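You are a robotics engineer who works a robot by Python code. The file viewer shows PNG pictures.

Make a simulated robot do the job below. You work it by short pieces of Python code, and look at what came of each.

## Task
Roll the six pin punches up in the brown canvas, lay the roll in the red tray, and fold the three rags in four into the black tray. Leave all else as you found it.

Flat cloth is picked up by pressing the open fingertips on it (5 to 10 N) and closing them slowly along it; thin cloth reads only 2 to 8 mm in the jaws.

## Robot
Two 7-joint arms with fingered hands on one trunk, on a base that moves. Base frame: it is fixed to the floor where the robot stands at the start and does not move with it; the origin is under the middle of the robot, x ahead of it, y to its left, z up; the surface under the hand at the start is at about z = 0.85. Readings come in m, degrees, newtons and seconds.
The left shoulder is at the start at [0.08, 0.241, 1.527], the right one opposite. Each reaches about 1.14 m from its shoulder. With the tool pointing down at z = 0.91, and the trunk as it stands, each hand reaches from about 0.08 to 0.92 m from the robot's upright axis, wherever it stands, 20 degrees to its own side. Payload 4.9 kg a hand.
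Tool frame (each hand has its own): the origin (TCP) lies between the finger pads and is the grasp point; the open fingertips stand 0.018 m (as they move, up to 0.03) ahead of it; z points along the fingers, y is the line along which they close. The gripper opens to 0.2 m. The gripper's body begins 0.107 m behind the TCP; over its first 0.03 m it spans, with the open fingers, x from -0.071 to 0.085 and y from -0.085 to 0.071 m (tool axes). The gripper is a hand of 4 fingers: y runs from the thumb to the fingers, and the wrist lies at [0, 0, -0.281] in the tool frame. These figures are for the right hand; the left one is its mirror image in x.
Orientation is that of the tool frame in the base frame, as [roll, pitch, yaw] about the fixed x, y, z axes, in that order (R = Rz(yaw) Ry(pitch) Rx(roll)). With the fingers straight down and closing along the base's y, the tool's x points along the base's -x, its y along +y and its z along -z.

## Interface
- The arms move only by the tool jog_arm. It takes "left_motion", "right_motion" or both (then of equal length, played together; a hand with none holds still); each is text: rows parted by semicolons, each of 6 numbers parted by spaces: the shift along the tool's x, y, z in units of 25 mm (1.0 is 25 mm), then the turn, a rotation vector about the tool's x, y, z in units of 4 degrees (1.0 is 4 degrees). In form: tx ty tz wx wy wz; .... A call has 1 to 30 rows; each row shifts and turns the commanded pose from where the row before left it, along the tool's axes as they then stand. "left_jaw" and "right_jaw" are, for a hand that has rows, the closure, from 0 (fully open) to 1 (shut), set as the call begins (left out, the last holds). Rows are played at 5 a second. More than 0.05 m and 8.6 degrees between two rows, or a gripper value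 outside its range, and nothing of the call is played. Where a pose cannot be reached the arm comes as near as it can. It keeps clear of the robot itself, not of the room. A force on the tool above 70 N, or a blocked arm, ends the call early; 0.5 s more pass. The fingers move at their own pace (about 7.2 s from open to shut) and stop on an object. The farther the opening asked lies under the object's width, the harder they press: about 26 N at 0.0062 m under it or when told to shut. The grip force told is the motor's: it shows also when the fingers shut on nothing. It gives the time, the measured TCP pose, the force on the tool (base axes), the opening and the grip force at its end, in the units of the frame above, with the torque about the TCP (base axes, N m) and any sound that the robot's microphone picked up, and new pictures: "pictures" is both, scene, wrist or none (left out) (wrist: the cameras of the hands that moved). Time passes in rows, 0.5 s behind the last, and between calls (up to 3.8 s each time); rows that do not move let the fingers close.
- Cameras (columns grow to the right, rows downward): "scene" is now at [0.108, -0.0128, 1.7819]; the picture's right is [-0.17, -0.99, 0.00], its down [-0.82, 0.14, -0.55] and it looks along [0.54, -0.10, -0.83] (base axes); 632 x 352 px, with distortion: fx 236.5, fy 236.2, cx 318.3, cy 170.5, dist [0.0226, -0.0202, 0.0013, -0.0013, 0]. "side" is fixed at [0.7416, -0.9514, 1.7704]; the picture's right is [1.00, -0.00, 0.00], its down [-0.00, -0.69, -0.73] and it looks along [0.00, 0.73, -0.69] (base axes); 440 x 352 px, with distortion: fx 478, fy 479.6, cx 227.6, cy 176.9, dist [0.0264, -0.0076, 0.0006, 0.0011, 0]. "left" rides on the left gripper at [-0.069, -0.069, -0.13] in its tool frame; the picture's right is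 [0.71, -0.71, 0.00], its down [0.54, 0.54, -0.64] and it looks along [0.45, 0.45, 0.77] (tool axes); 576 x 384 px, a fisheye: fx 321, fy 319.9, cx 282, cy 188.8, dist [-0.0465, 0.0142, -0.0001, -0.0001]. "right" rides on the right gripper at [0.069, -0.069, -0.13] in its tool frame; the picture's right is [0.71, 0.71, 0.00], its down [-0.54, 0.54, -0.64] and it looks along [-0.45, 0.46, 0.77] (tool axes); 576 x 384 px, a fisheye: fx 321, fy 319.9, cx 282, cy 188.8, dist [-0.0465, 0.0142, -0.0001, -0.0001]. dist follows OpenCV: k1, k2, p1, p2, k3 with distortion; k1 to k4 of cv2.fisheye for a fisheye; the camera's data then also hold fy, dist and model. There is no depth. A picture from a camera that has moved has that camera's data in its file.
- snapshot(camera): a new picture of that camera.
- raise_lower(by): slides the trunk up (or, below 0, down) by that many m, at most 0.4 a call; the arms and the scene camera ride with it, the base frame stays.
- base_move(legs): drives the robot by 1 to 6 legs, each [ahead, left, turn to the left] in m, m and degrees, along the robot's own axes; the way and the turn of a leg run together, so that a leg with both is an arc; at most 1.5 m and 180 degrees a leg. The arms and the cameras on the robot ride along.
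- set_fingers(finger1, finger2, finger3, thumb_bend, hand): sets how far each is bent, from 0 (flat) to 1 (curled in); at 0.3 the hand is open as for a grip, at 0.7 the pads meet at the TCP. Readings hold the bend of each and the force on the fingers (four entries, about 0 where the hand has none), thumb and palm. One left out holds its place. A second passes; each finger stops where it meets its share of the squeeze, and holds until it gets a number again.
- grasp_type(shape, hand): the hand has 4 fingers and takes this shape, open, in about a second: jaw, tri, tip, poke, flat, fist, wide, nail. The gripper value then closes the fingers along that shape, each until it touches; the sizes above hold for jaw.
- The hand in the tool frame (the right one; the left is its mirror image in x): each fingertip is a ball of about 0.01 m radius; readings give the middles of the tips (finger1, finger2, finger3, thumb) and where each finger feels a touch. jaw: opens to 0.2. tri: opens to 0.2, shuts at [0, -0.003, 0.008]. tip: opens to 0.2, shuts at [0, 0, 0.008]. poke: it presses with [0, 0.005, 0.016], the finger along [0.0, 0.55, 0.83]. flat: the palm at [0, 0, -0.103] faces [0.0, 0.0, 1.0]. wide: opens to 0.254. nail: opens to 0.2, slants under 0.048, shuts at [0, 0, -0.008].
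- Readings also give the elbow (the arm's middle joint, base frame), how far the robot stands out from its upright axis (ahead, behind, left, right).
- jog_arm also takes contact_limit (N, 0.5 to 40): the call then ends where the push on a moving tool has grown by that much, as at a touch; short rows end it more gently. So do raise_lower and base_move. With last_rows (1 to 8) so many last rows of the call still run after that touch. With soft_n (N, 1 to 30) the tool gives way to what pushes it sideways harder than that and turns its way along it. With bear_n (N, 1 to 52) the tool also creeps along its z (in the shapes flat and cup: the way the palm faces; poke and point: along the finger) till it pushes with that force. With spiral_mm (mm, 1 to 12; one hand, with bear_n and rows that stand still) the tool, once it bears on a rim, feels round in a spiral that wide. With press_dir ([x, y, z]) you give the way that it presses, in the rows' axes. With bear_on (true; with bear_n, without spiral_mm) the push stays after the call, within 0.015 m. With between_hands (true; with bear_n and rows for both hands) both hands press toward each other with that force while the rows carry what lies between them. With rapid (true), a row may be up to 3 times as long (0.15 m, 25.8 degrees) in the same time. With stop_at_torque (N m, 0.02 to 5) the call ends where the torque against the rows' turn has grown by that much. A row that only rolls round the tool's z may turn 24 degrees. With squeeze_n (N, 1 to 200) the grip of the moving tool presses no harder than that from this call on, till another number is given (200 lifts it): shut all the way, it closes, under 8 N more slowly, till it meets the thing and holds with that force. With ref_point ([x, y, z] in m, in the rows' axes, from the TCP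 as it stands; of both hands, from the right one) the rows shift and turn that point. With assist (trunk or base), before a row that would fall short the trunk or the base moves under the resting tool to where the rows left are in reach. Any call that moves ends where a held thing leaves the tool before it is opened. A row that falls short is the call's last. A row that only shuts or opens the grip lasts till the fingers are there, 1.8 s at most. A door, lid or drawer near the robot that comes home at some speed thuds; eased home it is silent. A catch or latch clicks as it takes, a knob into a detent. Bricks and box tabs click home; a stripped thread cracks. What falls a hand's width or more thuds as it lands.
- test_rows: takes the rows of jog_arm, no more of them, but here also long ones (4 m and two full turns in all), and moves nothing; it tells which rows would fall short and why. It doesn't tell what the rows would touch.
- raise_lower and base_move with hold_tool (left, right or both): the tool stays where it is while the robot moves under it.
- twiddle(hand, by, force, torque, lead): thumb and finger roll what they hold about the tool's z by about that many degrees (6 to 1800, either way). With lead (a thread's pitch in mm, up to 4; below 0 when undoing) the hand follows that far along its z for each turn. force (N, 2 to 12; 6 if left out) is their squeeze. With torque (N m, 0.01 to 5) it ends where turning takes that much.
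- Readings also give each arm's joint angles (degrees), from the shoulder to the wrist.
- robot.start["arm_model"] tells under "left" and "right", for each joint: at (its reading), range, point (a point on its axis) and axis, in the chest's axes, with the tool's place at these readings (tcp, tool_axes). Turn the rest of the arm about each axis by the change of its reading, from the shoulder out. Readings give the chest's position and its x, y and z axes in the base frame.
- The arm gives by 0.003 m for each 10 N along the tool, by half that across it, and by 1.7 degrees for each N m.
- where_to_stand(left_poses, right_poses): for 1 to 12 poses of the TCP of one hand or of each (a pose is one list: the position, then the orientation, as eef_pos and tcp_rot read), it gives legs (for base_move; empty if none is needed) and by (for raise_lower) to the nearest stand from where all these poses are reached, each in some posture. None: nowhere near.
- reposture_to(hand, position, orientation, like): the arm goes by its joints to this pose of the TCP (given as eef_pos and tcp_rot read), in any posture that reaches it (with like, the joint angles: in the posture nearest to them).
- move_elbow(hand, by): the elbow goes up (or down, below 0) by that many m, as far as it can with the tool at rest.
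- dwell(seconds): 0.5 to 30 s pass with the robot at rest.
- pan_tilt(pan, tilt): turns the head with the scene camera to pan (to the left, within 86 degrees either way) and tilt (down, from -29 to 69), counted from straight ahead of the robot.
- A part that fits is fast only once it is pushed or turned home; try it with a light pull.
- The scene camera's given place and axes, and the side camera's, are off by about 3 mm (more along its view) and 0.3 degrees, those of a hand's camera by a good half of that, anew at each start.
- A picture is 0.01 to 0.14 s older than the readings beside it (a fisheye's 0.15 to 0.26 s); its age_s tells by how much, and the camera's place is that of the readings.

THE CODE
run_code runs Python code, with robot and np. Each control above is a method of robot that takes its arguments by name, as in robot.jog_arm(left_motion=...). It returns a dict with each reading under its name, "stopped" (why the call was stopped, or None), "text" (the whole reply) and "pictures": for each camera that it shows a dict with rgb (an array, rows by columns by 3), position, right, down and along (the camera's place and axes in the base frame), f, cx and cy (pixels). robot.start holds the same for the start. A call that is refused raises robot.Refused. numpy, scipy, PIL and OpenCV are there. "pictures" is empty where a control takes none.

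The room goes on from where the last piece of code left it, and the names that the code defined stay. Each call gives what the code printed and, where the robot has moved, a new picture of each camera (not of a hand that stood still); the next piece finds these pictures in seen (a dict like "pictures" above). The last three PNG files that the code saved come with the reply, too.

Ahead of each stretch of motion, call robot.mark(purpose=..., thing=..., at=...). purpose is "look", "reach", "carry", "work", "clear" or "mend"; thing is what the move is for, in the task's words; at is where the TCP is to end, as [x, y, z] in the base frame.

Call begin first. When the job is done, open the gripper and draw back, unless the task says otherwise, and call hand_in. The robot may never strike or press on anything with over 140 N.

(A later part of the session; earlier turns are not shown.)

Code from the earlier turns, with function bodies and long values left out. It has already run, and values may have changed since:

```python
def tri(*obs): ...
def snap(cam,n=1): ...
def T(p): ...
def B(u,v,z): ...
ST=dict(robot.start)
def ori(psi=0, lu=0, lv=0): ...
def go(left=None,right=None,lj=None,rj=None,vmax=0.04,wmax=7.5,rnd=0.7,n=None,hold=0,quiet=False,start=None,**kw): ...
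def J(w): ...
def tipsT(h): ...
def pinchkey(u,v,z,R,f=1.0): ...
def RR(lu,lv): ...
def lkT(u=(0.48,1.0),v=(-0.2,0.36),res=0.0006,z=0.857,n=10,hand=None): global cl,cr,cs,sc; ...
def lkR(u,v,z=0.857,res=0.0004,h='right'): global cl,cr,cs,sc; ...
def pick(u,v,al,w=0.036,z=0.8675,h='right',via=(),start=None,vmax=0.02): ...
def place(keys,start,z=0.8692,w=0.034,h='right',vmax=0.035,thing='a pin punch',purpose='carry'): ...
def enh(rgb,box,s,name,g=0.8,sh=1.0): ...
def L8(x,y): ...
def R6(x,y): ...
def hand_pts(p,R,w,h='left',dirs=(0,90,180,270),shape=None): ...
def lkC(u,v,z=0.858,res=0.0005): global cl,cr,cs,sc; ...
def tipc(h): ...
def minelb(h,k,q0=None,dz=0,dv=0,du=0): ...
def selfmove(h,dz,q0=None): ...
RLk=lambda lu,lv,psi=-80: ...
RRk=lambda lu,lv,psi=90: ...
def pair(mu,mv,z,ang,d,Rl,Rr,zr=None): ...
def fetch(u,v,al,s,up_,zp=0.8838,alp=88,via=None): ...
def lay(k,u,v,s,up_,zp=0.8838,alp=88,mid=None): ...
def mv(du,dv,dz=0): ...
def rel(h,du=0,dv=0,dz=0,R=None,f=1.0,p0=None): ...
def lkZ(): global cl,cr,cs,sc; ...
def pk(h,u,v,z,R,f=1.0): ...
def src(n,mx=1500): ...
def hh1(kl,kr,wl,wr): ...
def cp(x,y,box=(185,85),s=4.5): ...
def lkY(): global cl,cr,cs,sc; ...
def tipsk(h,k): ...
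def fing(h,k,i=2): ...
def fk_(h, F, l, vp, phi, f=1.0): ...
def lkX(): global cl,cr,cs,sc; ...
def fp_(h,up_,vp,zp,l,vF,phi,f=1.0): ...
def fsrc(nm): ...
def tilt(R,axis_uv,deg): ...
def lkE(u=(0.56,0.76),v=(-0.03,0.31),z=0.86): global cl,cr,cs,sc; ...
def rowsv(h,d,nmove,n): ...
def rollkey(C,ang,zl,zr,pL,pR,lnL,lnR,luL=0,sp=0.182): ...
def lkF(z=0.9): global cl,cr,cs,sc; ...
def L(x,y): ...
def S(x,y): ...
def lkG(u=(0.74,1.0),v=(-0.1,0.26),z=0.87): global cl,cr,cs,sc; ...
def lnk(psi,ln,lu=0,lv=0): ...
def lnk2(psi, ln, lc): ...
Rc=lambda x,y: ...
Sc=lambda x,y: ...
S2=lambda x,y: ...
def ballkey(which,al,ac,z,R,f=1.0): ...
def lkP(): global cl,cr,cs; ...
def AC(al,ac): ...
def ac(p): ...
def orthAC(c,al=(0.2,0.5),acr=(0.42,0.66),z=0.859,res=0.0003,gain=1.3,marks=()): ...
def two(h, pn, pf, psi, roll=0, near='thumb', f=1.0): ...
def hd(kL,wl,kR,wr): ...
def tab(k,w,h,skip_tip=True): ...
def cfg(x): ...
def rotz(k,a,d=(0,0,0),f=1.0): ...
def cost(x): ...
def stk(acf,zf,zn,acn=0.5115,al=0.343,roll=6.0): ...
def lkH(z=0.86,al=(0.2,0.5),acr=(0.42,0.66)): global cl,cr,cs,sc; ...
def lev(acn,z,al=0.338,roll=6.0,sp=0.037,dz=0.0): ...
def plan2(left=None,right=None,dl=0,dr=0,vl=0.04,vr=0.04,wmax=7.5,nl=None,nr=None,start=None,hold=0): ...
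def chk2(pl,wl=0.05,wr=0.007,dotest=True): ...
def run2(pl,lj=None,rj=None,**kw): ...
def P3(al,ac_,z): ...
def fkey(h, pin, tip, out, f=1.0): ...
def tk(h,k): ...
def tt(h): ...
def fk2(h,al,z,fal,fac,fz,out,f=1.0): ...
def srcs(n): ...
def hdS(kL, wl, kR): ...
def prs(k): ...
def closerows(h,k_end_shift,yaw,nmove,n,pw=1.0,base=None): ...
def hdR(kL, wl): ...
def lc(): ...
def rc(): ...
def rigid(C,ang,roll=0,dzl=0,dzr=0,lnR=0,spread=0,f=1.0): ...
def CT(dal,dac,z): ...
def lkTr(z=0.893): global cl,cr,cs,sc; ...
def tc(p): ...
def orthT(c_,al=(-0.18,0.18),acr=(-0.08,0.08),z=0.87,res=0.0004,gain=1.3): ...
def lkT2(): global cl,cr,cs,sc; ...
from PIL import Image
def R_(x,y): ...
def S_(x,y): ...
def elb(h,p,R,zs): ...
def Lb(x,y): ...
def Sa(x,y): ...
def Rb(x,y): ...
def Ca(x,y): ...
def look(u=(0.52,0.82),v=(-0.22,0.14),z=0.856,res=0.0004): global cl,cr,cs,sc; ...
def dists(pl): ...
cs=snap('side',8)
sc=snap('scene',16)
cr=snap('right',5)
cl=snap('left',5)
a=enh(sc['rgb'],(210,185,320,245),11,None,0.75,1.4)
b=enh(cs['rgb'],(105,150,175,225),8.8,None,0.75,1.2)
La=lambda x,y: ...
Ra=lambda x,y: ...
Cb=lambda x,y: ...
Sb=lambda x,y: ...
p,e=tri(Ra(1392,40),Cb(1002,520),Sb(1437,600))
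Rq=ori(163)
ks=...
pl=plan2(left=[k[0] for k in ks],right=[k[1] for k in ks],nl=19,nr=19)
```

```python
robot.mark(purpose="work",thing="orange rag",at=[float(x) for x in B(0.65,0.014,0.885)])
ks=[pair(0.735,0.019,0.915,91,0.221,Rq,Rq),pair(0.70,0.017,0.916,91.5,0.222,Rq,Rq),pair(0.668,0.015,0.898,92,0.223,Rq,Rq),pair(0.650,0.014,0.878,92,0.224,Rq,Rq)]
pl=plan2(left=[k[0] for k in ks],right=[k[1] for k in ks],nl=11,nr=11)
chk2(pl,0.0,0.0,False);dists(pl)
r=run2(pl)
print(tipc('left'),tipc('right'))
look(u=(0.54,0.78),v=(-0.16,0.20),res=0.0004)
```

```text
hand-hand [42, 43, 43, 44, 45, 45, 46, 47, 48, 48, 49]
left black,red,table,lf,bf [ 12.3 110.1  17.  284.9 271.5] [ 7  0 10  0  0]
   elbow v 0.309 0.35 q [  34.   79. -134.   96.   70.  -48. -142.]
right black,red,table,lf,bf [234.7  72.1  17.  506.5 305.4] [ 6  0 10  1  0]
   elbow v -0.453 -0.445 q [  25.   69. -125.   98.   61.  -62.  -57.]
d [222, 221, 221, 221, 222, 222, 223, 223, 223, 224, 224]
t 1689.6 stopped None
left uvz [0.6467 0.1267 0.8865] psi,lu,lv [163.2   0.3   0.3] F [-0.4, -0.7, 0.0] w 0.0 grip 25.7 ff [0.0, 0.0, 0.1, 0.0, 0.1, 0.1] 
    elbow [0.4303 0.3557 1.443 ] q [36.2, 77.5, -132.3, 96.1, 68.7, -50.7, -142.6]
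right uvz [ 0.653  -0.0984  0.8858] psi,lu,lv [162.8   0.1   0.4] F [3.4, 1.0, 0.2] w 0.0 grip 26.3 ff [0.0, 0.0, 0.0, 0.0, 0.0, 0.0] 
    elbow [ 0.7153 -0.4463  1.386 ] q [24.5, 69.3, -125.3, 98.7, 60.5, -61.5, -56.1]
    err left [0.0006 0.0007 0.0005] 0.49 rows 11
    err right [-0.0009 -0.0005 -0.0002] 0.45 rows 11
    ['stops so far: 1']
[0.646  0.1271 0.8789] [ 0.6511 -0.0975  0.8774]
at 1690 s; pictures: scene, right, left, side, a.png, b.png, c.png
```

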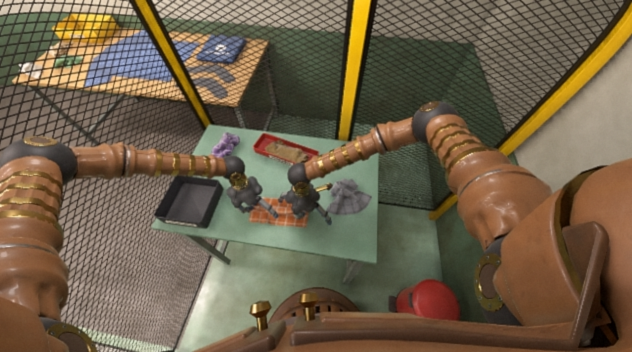

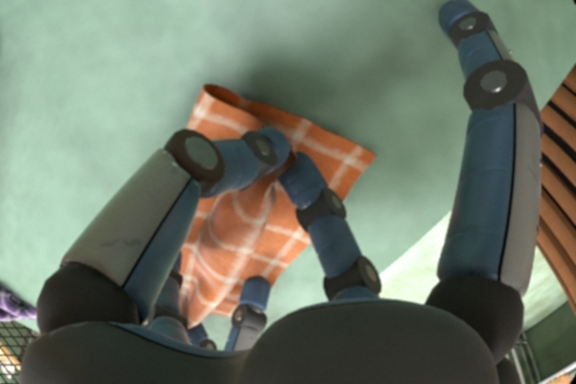

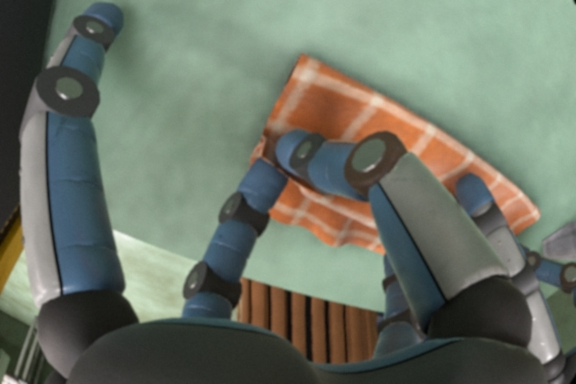

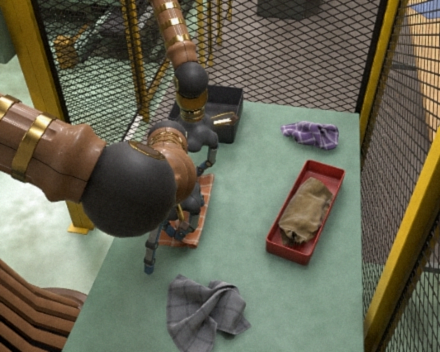

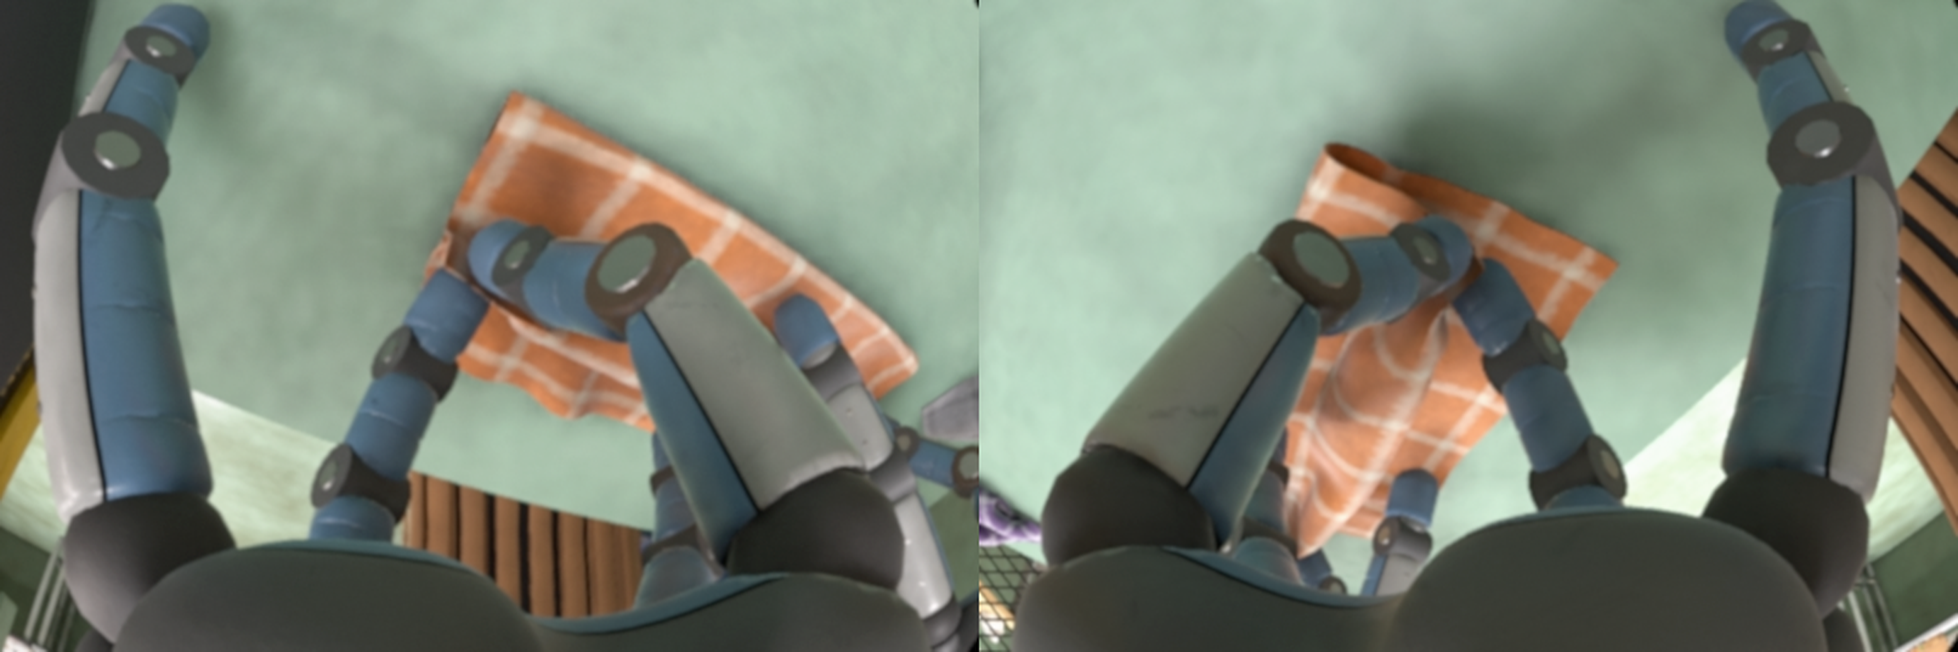

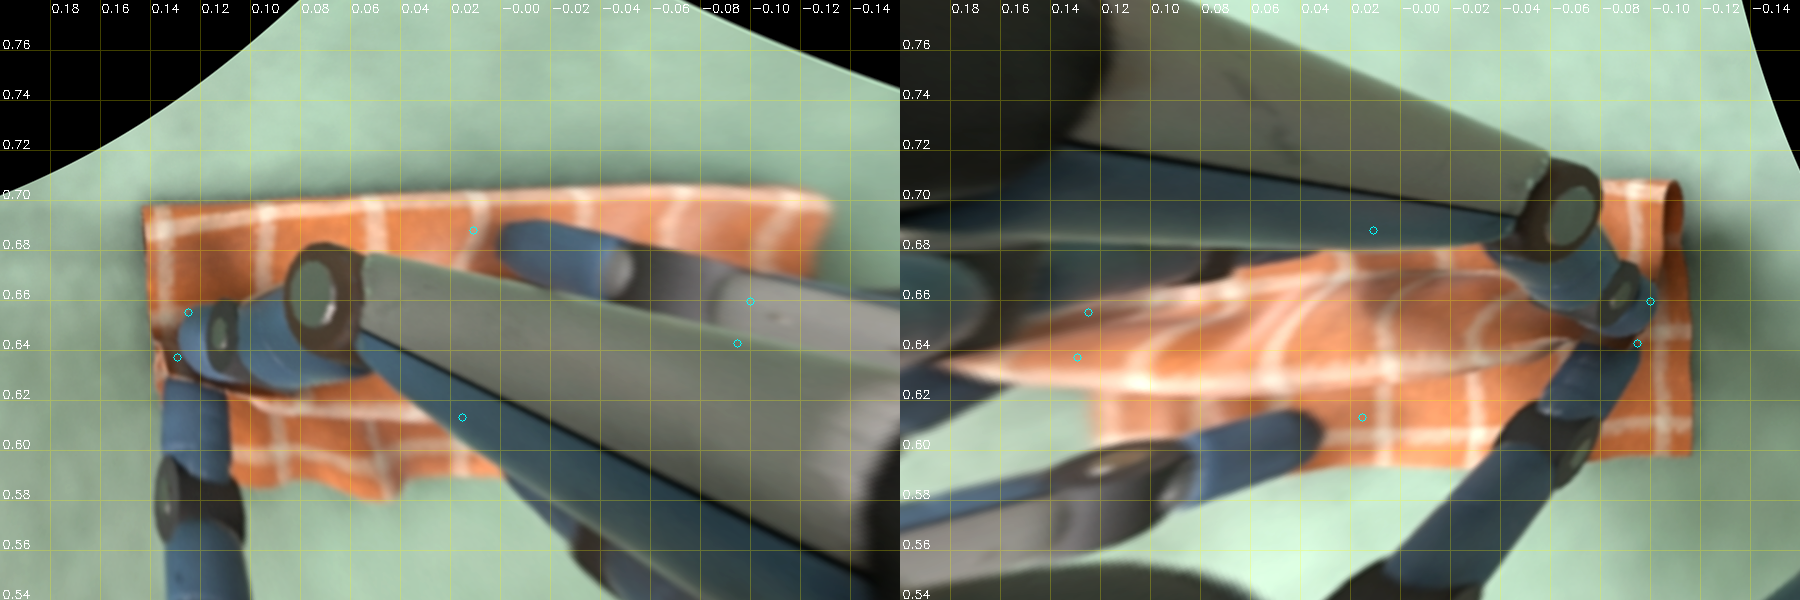

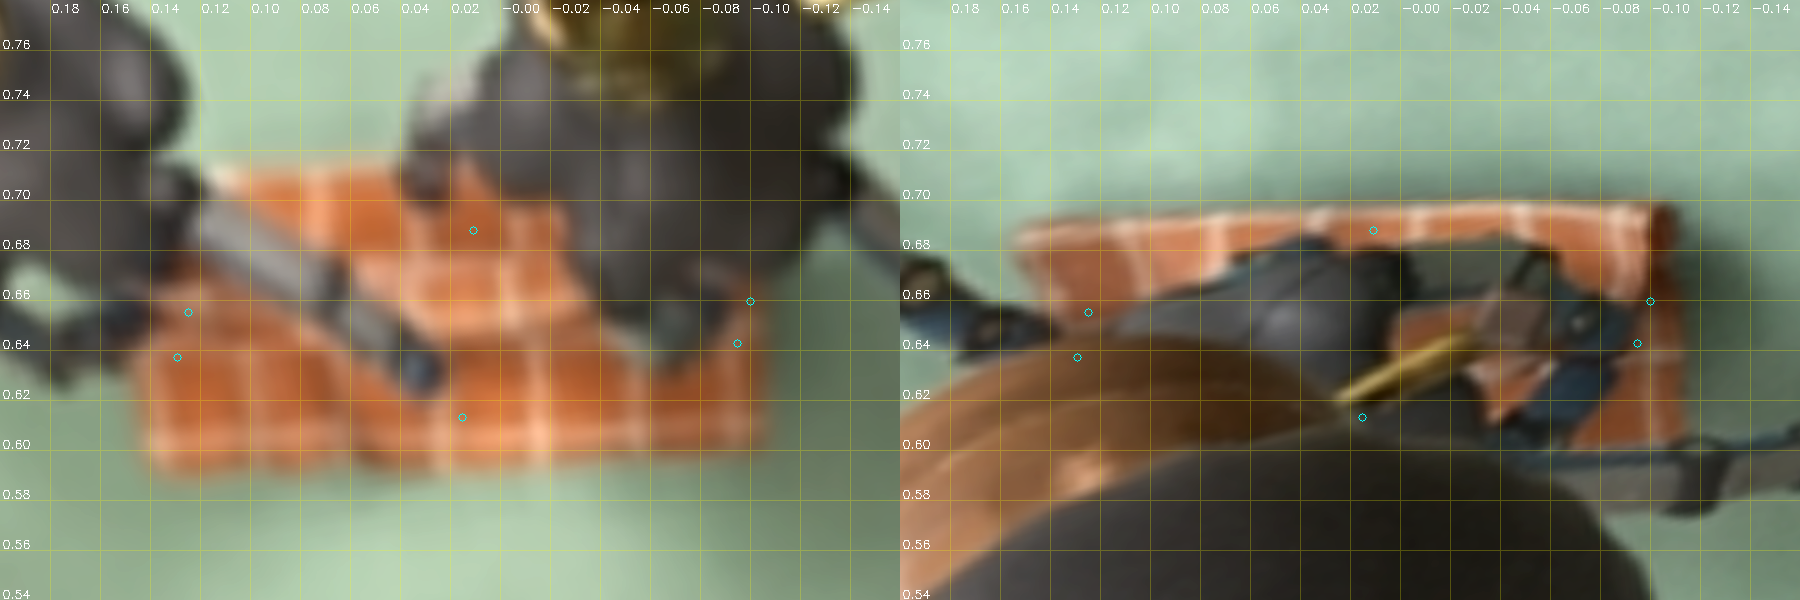

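```python
robot.mark(purpose="clear",thing="orange rag",at=[float(x) for x in B(0.64,0.014,0.93)])
k0=pair(0.655,0.014,0.873,92,0.225,Rq,Rq)
r=go(left=[k0[0]],right=[k0[1]],vmax=0.01,quiet=True)
k1=pair(0.641,0.013,0.876,92,0.225,Rq,Rq)
pl=plan2(left=[k1[0]],right=[k1[1]],nl=7,nr=7)
r=run2(pl,J(0.036),J(0.036))
k2=pair(0.638,0.013,0.93,92,0.225,Rq,Rq)
r=go(left=[k2[0]],right=[k2[1]],vmax=0.02)
look(u=(0.54,0.78),v=(-0.16,0.20),res=0.0004)
```

```text
t 1692.5 stopped None
left uvz [0.6372 0.1256 0.8837] psi,lu,lv [163.2  -0.   -0.1] F [-1.4, -1.6, -1.2] w 0.037 grip 0.1 ff [0.0, 0.0, 0.0, 0.0, 0.1, 0.0] 
    elbow [0.4269 0.3581 1.44  ] q [36.8, 77.3, -133.0, 97.4, 66.5, -50.9, -140.7]
right uvz [ 0.6447 -0.0994  0.8841] psi,lu,lv [163.3   0.2   0. ] F [1.8, -0.3, -0.9] w 0.037 grip 0.1 ff [0.0, 0.0, 0.1, 0.1, 0.0, 0.0] 
    elbow [ 0.7137 -0.4485  1.383 ] q [24.8, 68.9, -125.7, 99.6, 59.4, -61.4, -55.6]
    err left [ 0.0001  0.0001 -0.0003] 0.22 rows 7
    err right [-0.0003 -0.      0.0001] 0.37 rows 7
    ['stops so far: 1']
t 1693.9 stopped None
left uvz [0.6341 0.1255 0.9383] psi,lu,lv [162.9  -0.1  -0.1] F [0.0, -2.0, -0.5] w 0.037 grip 0.1 ff [0.0, 0.0, 0.0, 0.0, 0.0, 0.0] 
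    elbow [0.4209 0.3743 1.478 ] q [38.8, 82.2, -130.6, 104.3, 68.3, -53.6, -139.6]
right uvz [ 0.6422 -0.1     0.9381] psi,lu,lv [162.9  -0.2  -0.1] F [0.5, -0.6, -0.7] w 0.037 grip 0.0 ff [0.0, 0.0, 0.0, 0.1, 0.0, 0.1] 
    elbow [ 0.7259 -0.4596  1.414 ] q [26.2, 73.1, -123.5, 106.5, 61.2, -64.8, -52.8]
    err left [0.     0.0001 0.0003] 0.17 rows 5
    err right [ 0.0003 -0.0005  0.0001] 0.3 rows 5
    ["left joints allow a turn about the tool's z of: [40.0, -360.0]", "right joints allow a turn about the tool's z of: [280.0, -130.0]", 'stops so far: 1']
at 1694 s; pictures: scene, right, left, side, a.png, b.png, c.png
```

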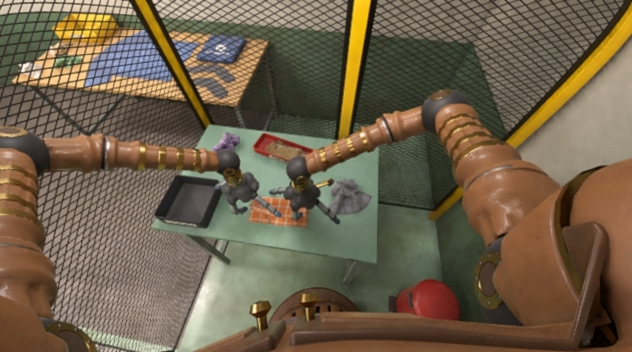

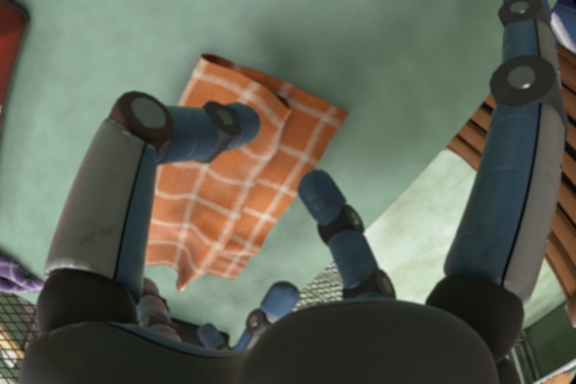

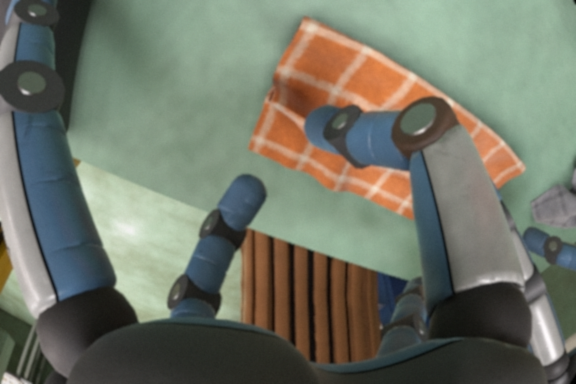

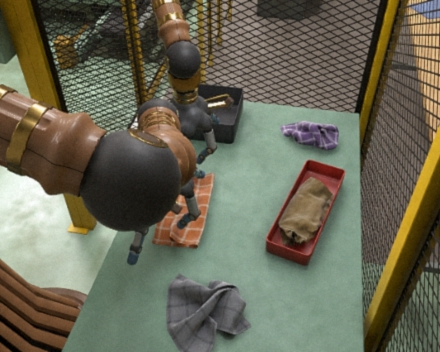

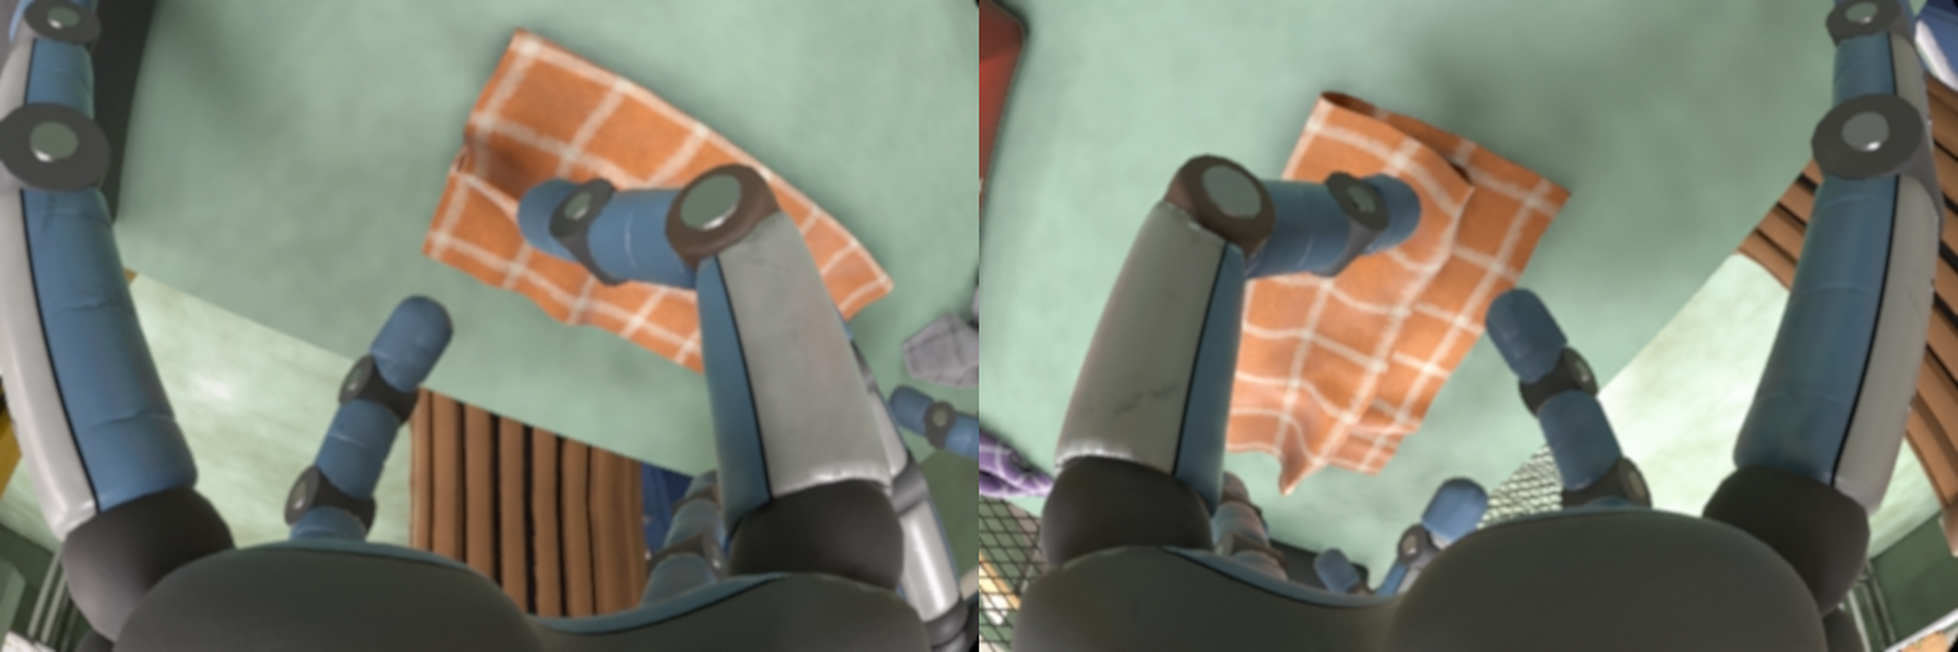

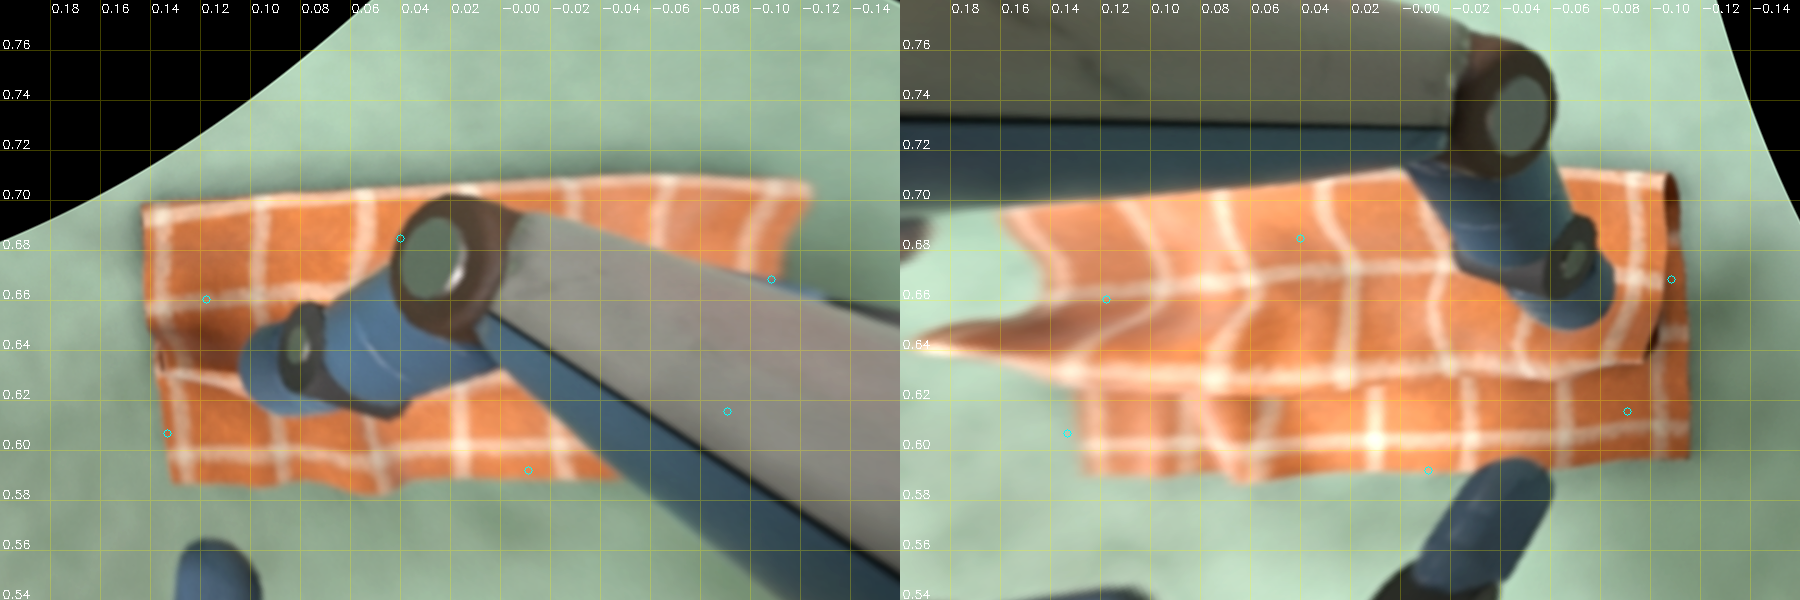

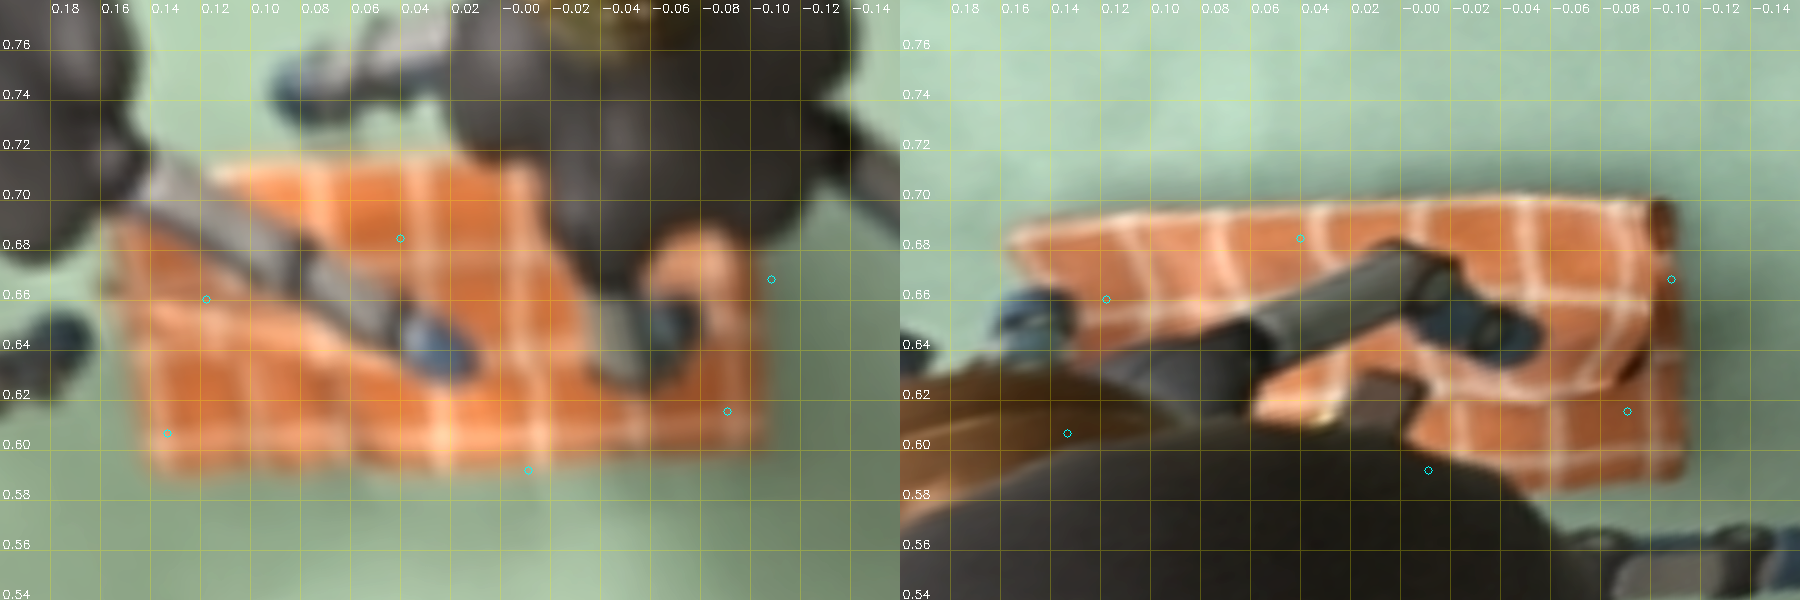

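```python
robot.mark(purpose="mend",thing="orange rag",at=[float(x) for x in B(0.63,0.008,0.868)])
Rq=ori(165)
def lr(du,z,f=1.0): return pinchkey(0.6245+du,0.1155,z,Rq,f),pinchkey(0.6345+du,-0.099,z,Rq,f)
ks=[lr(-0.04,0.895),lr(-0.04,0.8648,0.6),lr(0.002,0.8645,0.6),lr(0,0.8598,0.4)]
pl=plan2(left=[k[0] for k in ks],right=[k[1] for k in ks],vl=0.02,vr=0.02,hold=1)
chk2(pl,0.036,0.036,False)
r=run2(pl)
look(u=(0.54,0.78),v=(-0.16,0.20),res=0.0004)
```

```text
hand-hand [46, 44, 41, 38, 37, 37, 37, 37, 37, 37, 37, 37, 37]
left black,red,table,lf,bf [ 19.5 203.6  12.2 290.4 393.7] [ 2 11 11  0  0]
   elbow v 0.354 0.378 q [  37.   75. -133.   96.   65.  -51. -138.]
right black,red,table,lf,bf [236.5 154.7  12.2 512.5 415.5] [10 11 11  6  0]
   elbow v -0.455 -0.438 q [  24.   68. -127.   98.   59.  -60.  -57.]
t 1696.6 stopped None
left uvz [0.6242 0.1151 0.8694] psi,lu,lv [164.7  -0.1   0.2] F [-1.2, -1.9, 2.1] w 0.037 grip 0.0 ff [0.0, 0.1, 0.0, 0.0, 0.0, 0.1] 
    elbow [0.4071 0.3606 1.411 ] q [39.2, 73.2, -131.4, 97.6, 62.4, -53.6, -139.4]
right uvz [ 0.6343 -0.0986  0.8693] psi,lu,lv [165.1  -0.1   0.1] F [1.2, 0.8, 5.5] w 0.037 grip 0.1 ff [0.1, 0.0, 0.1, 0.0, 0.1, 0.0] 
    elbow [ 0.7101 -0.4401  1.376 ] q [23.6, 68.0, -127.0, 98.6, 58.2, -60.4, -55.8]
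    err left [-0.0003 -0.0004  0.0016] 0.41 rows 13
    err right [-0.0002  0.0004  0.0015] 0.17 rows 13
    ['stops so far: 1']
at 1697 s; pictures: scene, right, left, side, a.png, b.png, c.png
```

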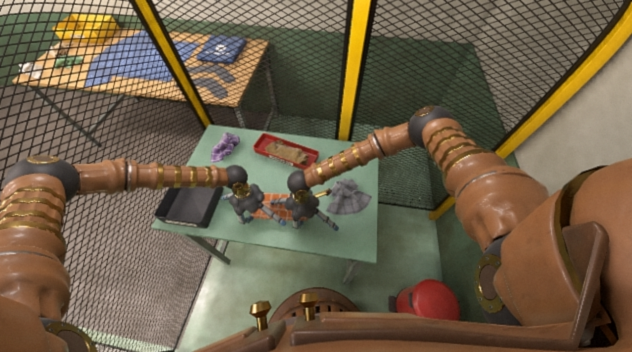

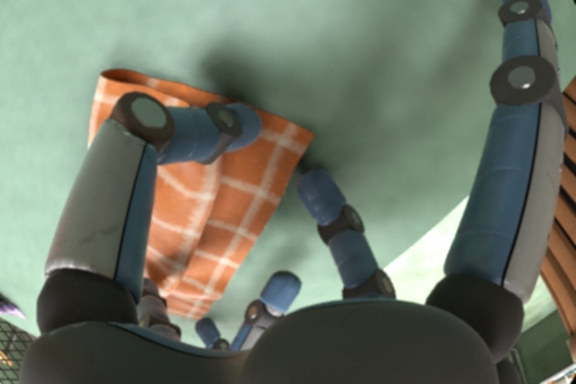

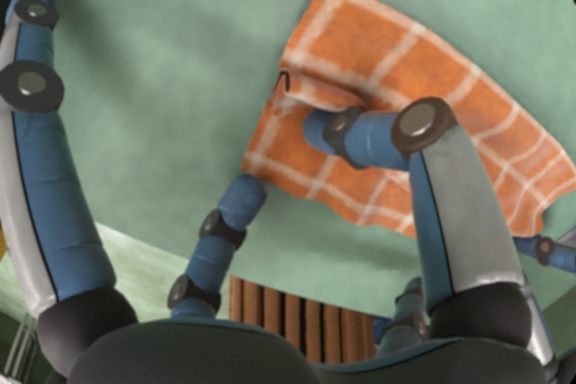

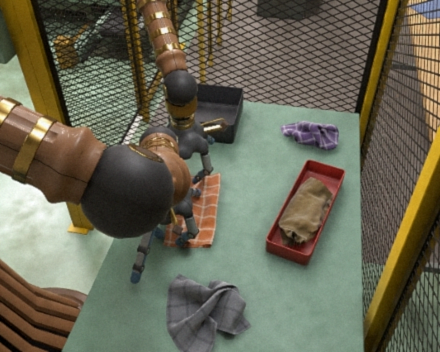

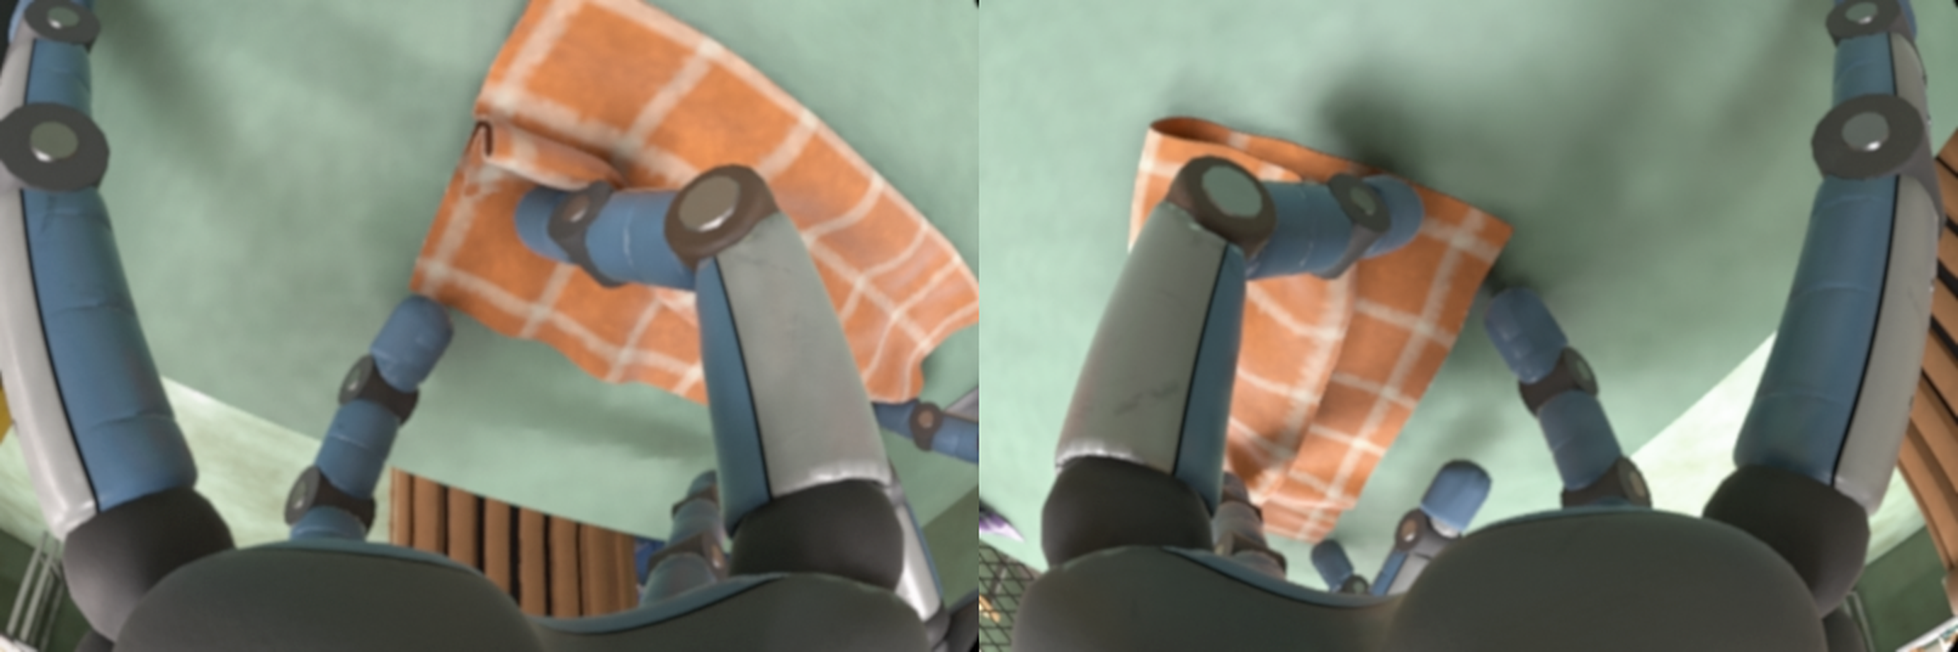

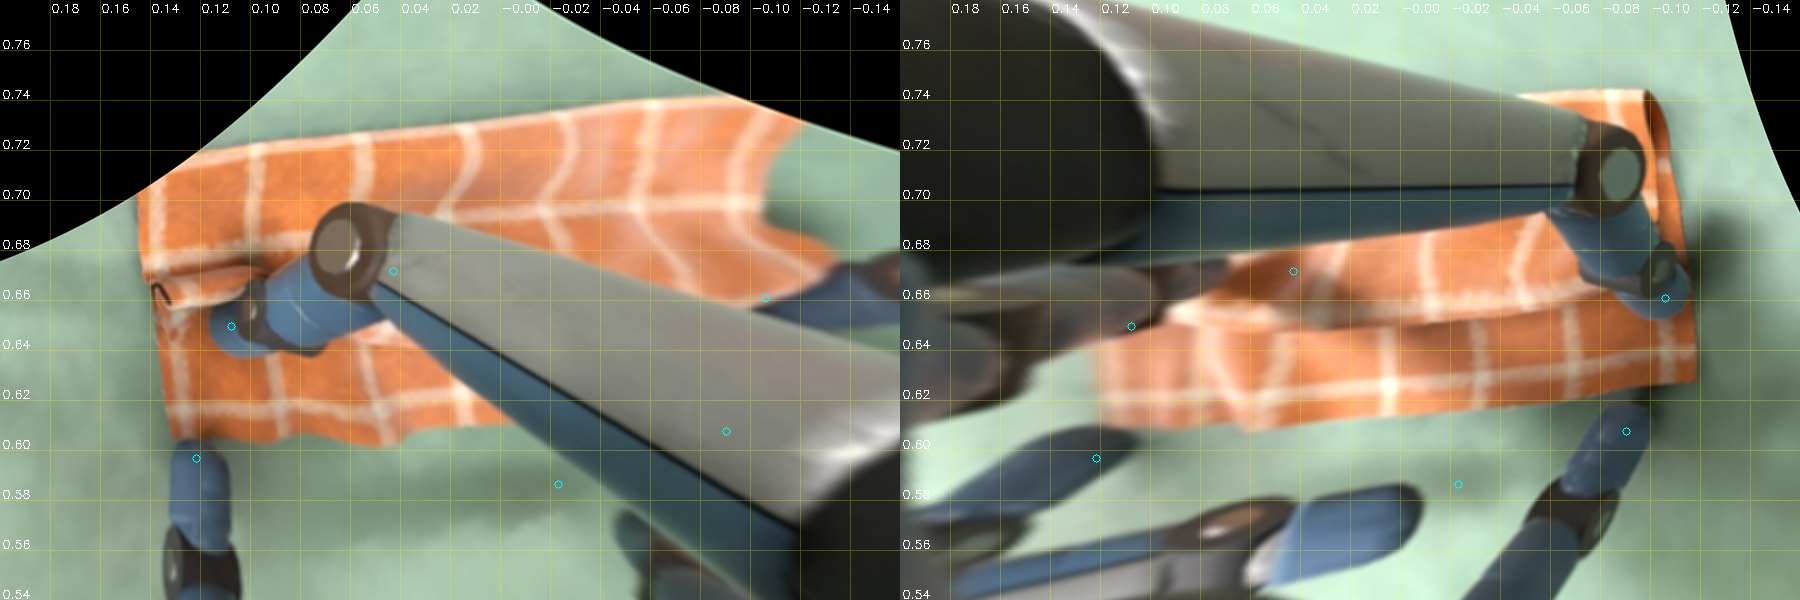

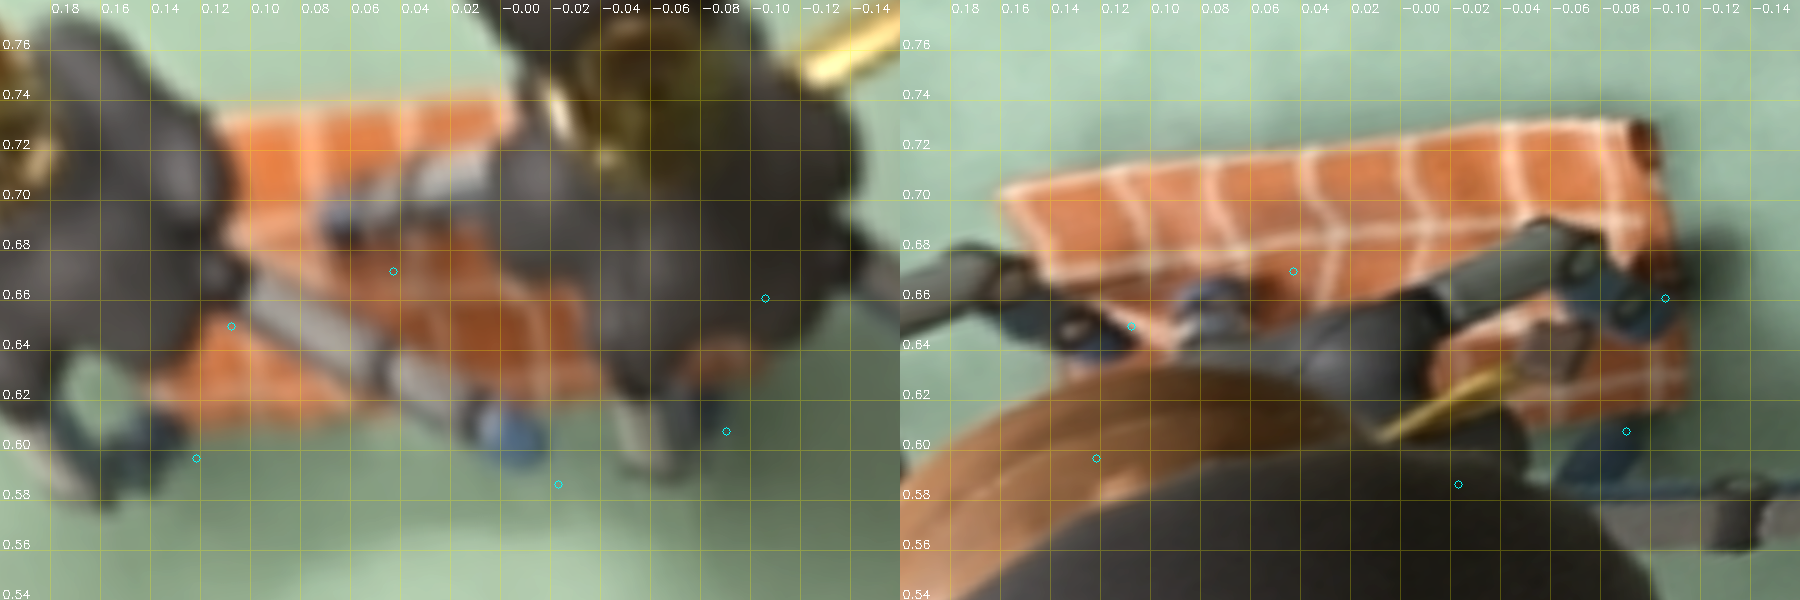

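```python
def fing(u,v,z,R,w,f=1.0): return (B(u,v,z)-R.apply([0,w/2+0.01,0.008]),R,f)
RL=ori(167,-4,0);RR=ori(174,-4,0)
pl=plan2(left=[fing(0.606,0.122,0.867,RL,0.028),fing(0.617,0.1225,0.8665,RL,0.014),fing(0.617,0.1225,0.8606,RL,0.014,0.4)],
         right=[fing(0.622,-0.095,0.867,RR,0.028),fing(0.638,-0.099,0.8665,RR,0.014),fing(0.638,-0.099,0.8606,RR,0.014,0.4)],nl=9,nr=9,hold=1)
chk2(pl,0.02,0.02,False)
r=run2(pl,J(0.014),J(0.014))
print(tipsT('left'),tipsT('right'))
look(u=(0.54,0.78),v=(-0.16,0.20),res=0.0004)
```

```text
hand-hand [38, 37, 34, 31, 28, 28, 32, 33, 33, 33]
left black,red,table,lf,bf [ 17.6 204.6  18.9 293.6 400. ] [8 8 8 8 0]
   elbow v 0.36 0.367 q [  40.   72. -131.   98.   58.  -52. -135.]
right black,red,table,lf,bf [231.6 140.4  20.2 507.6 401.8] [4 8 8 4 8]
   elbow v -0.437 -0.429 q [  22.   70. -129.   98.   56.  -59.  -62.]
t 1699.1 stopped None
left uvz [0.633  0.1196 0.8684] psi,lu,lv [167.1  -3.8  -0.1] F [-0.4, -2.1, -0.2] w 0.0168 grip 17.7 ff [0.0, 0.0, 0.0, 0.0, 0.0, 0.1] 
    elbow [0.397  0.3659 1.406 ] q [40.8, 72.5, -131.4, 98.8, 56.8, -52.7, -134.5]
right uvz [ 0.6543 -0.1007  0.8684] psi,lu,lv [174.   -3.8  -0.3] F [-1.1, 2.3, 2.9] w 0.0092 grip 1.1 ff [0.0, 0.0, 0.0, 0.0, 0.0, 0.0] 
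    elbow [ 0.7163 -0.4349  1.387 ] q [22.6, 69.8, -128.9, 98.8, 54.9, -59.1, -61.1]
    err left [ 0.      0.0009 -0.0013] 0.21 rows 10
    err right [-0.0001  0.     -0.0014] 0.4 rows 10
    ['stops so far: 1']
[array([0.659 , 0.2325, 0.8645]), array([0.6265, 0.1187, 0.8667]), array([0.6078, 0.005 , 0.8618]), array([0.6436, 0.1166, 0.8652])] [array([ 0.6406, -0.2318,  0.869 ]), array([ 0.6456, -0.0996,  0.8628]), array([0.6683, 0.0354, 0.875 ]), array([ 0.6663, -0.1015,  0.8625])]
at 1699 s; pictures: scene, right, left, side, a.png, b.png, c.png
```

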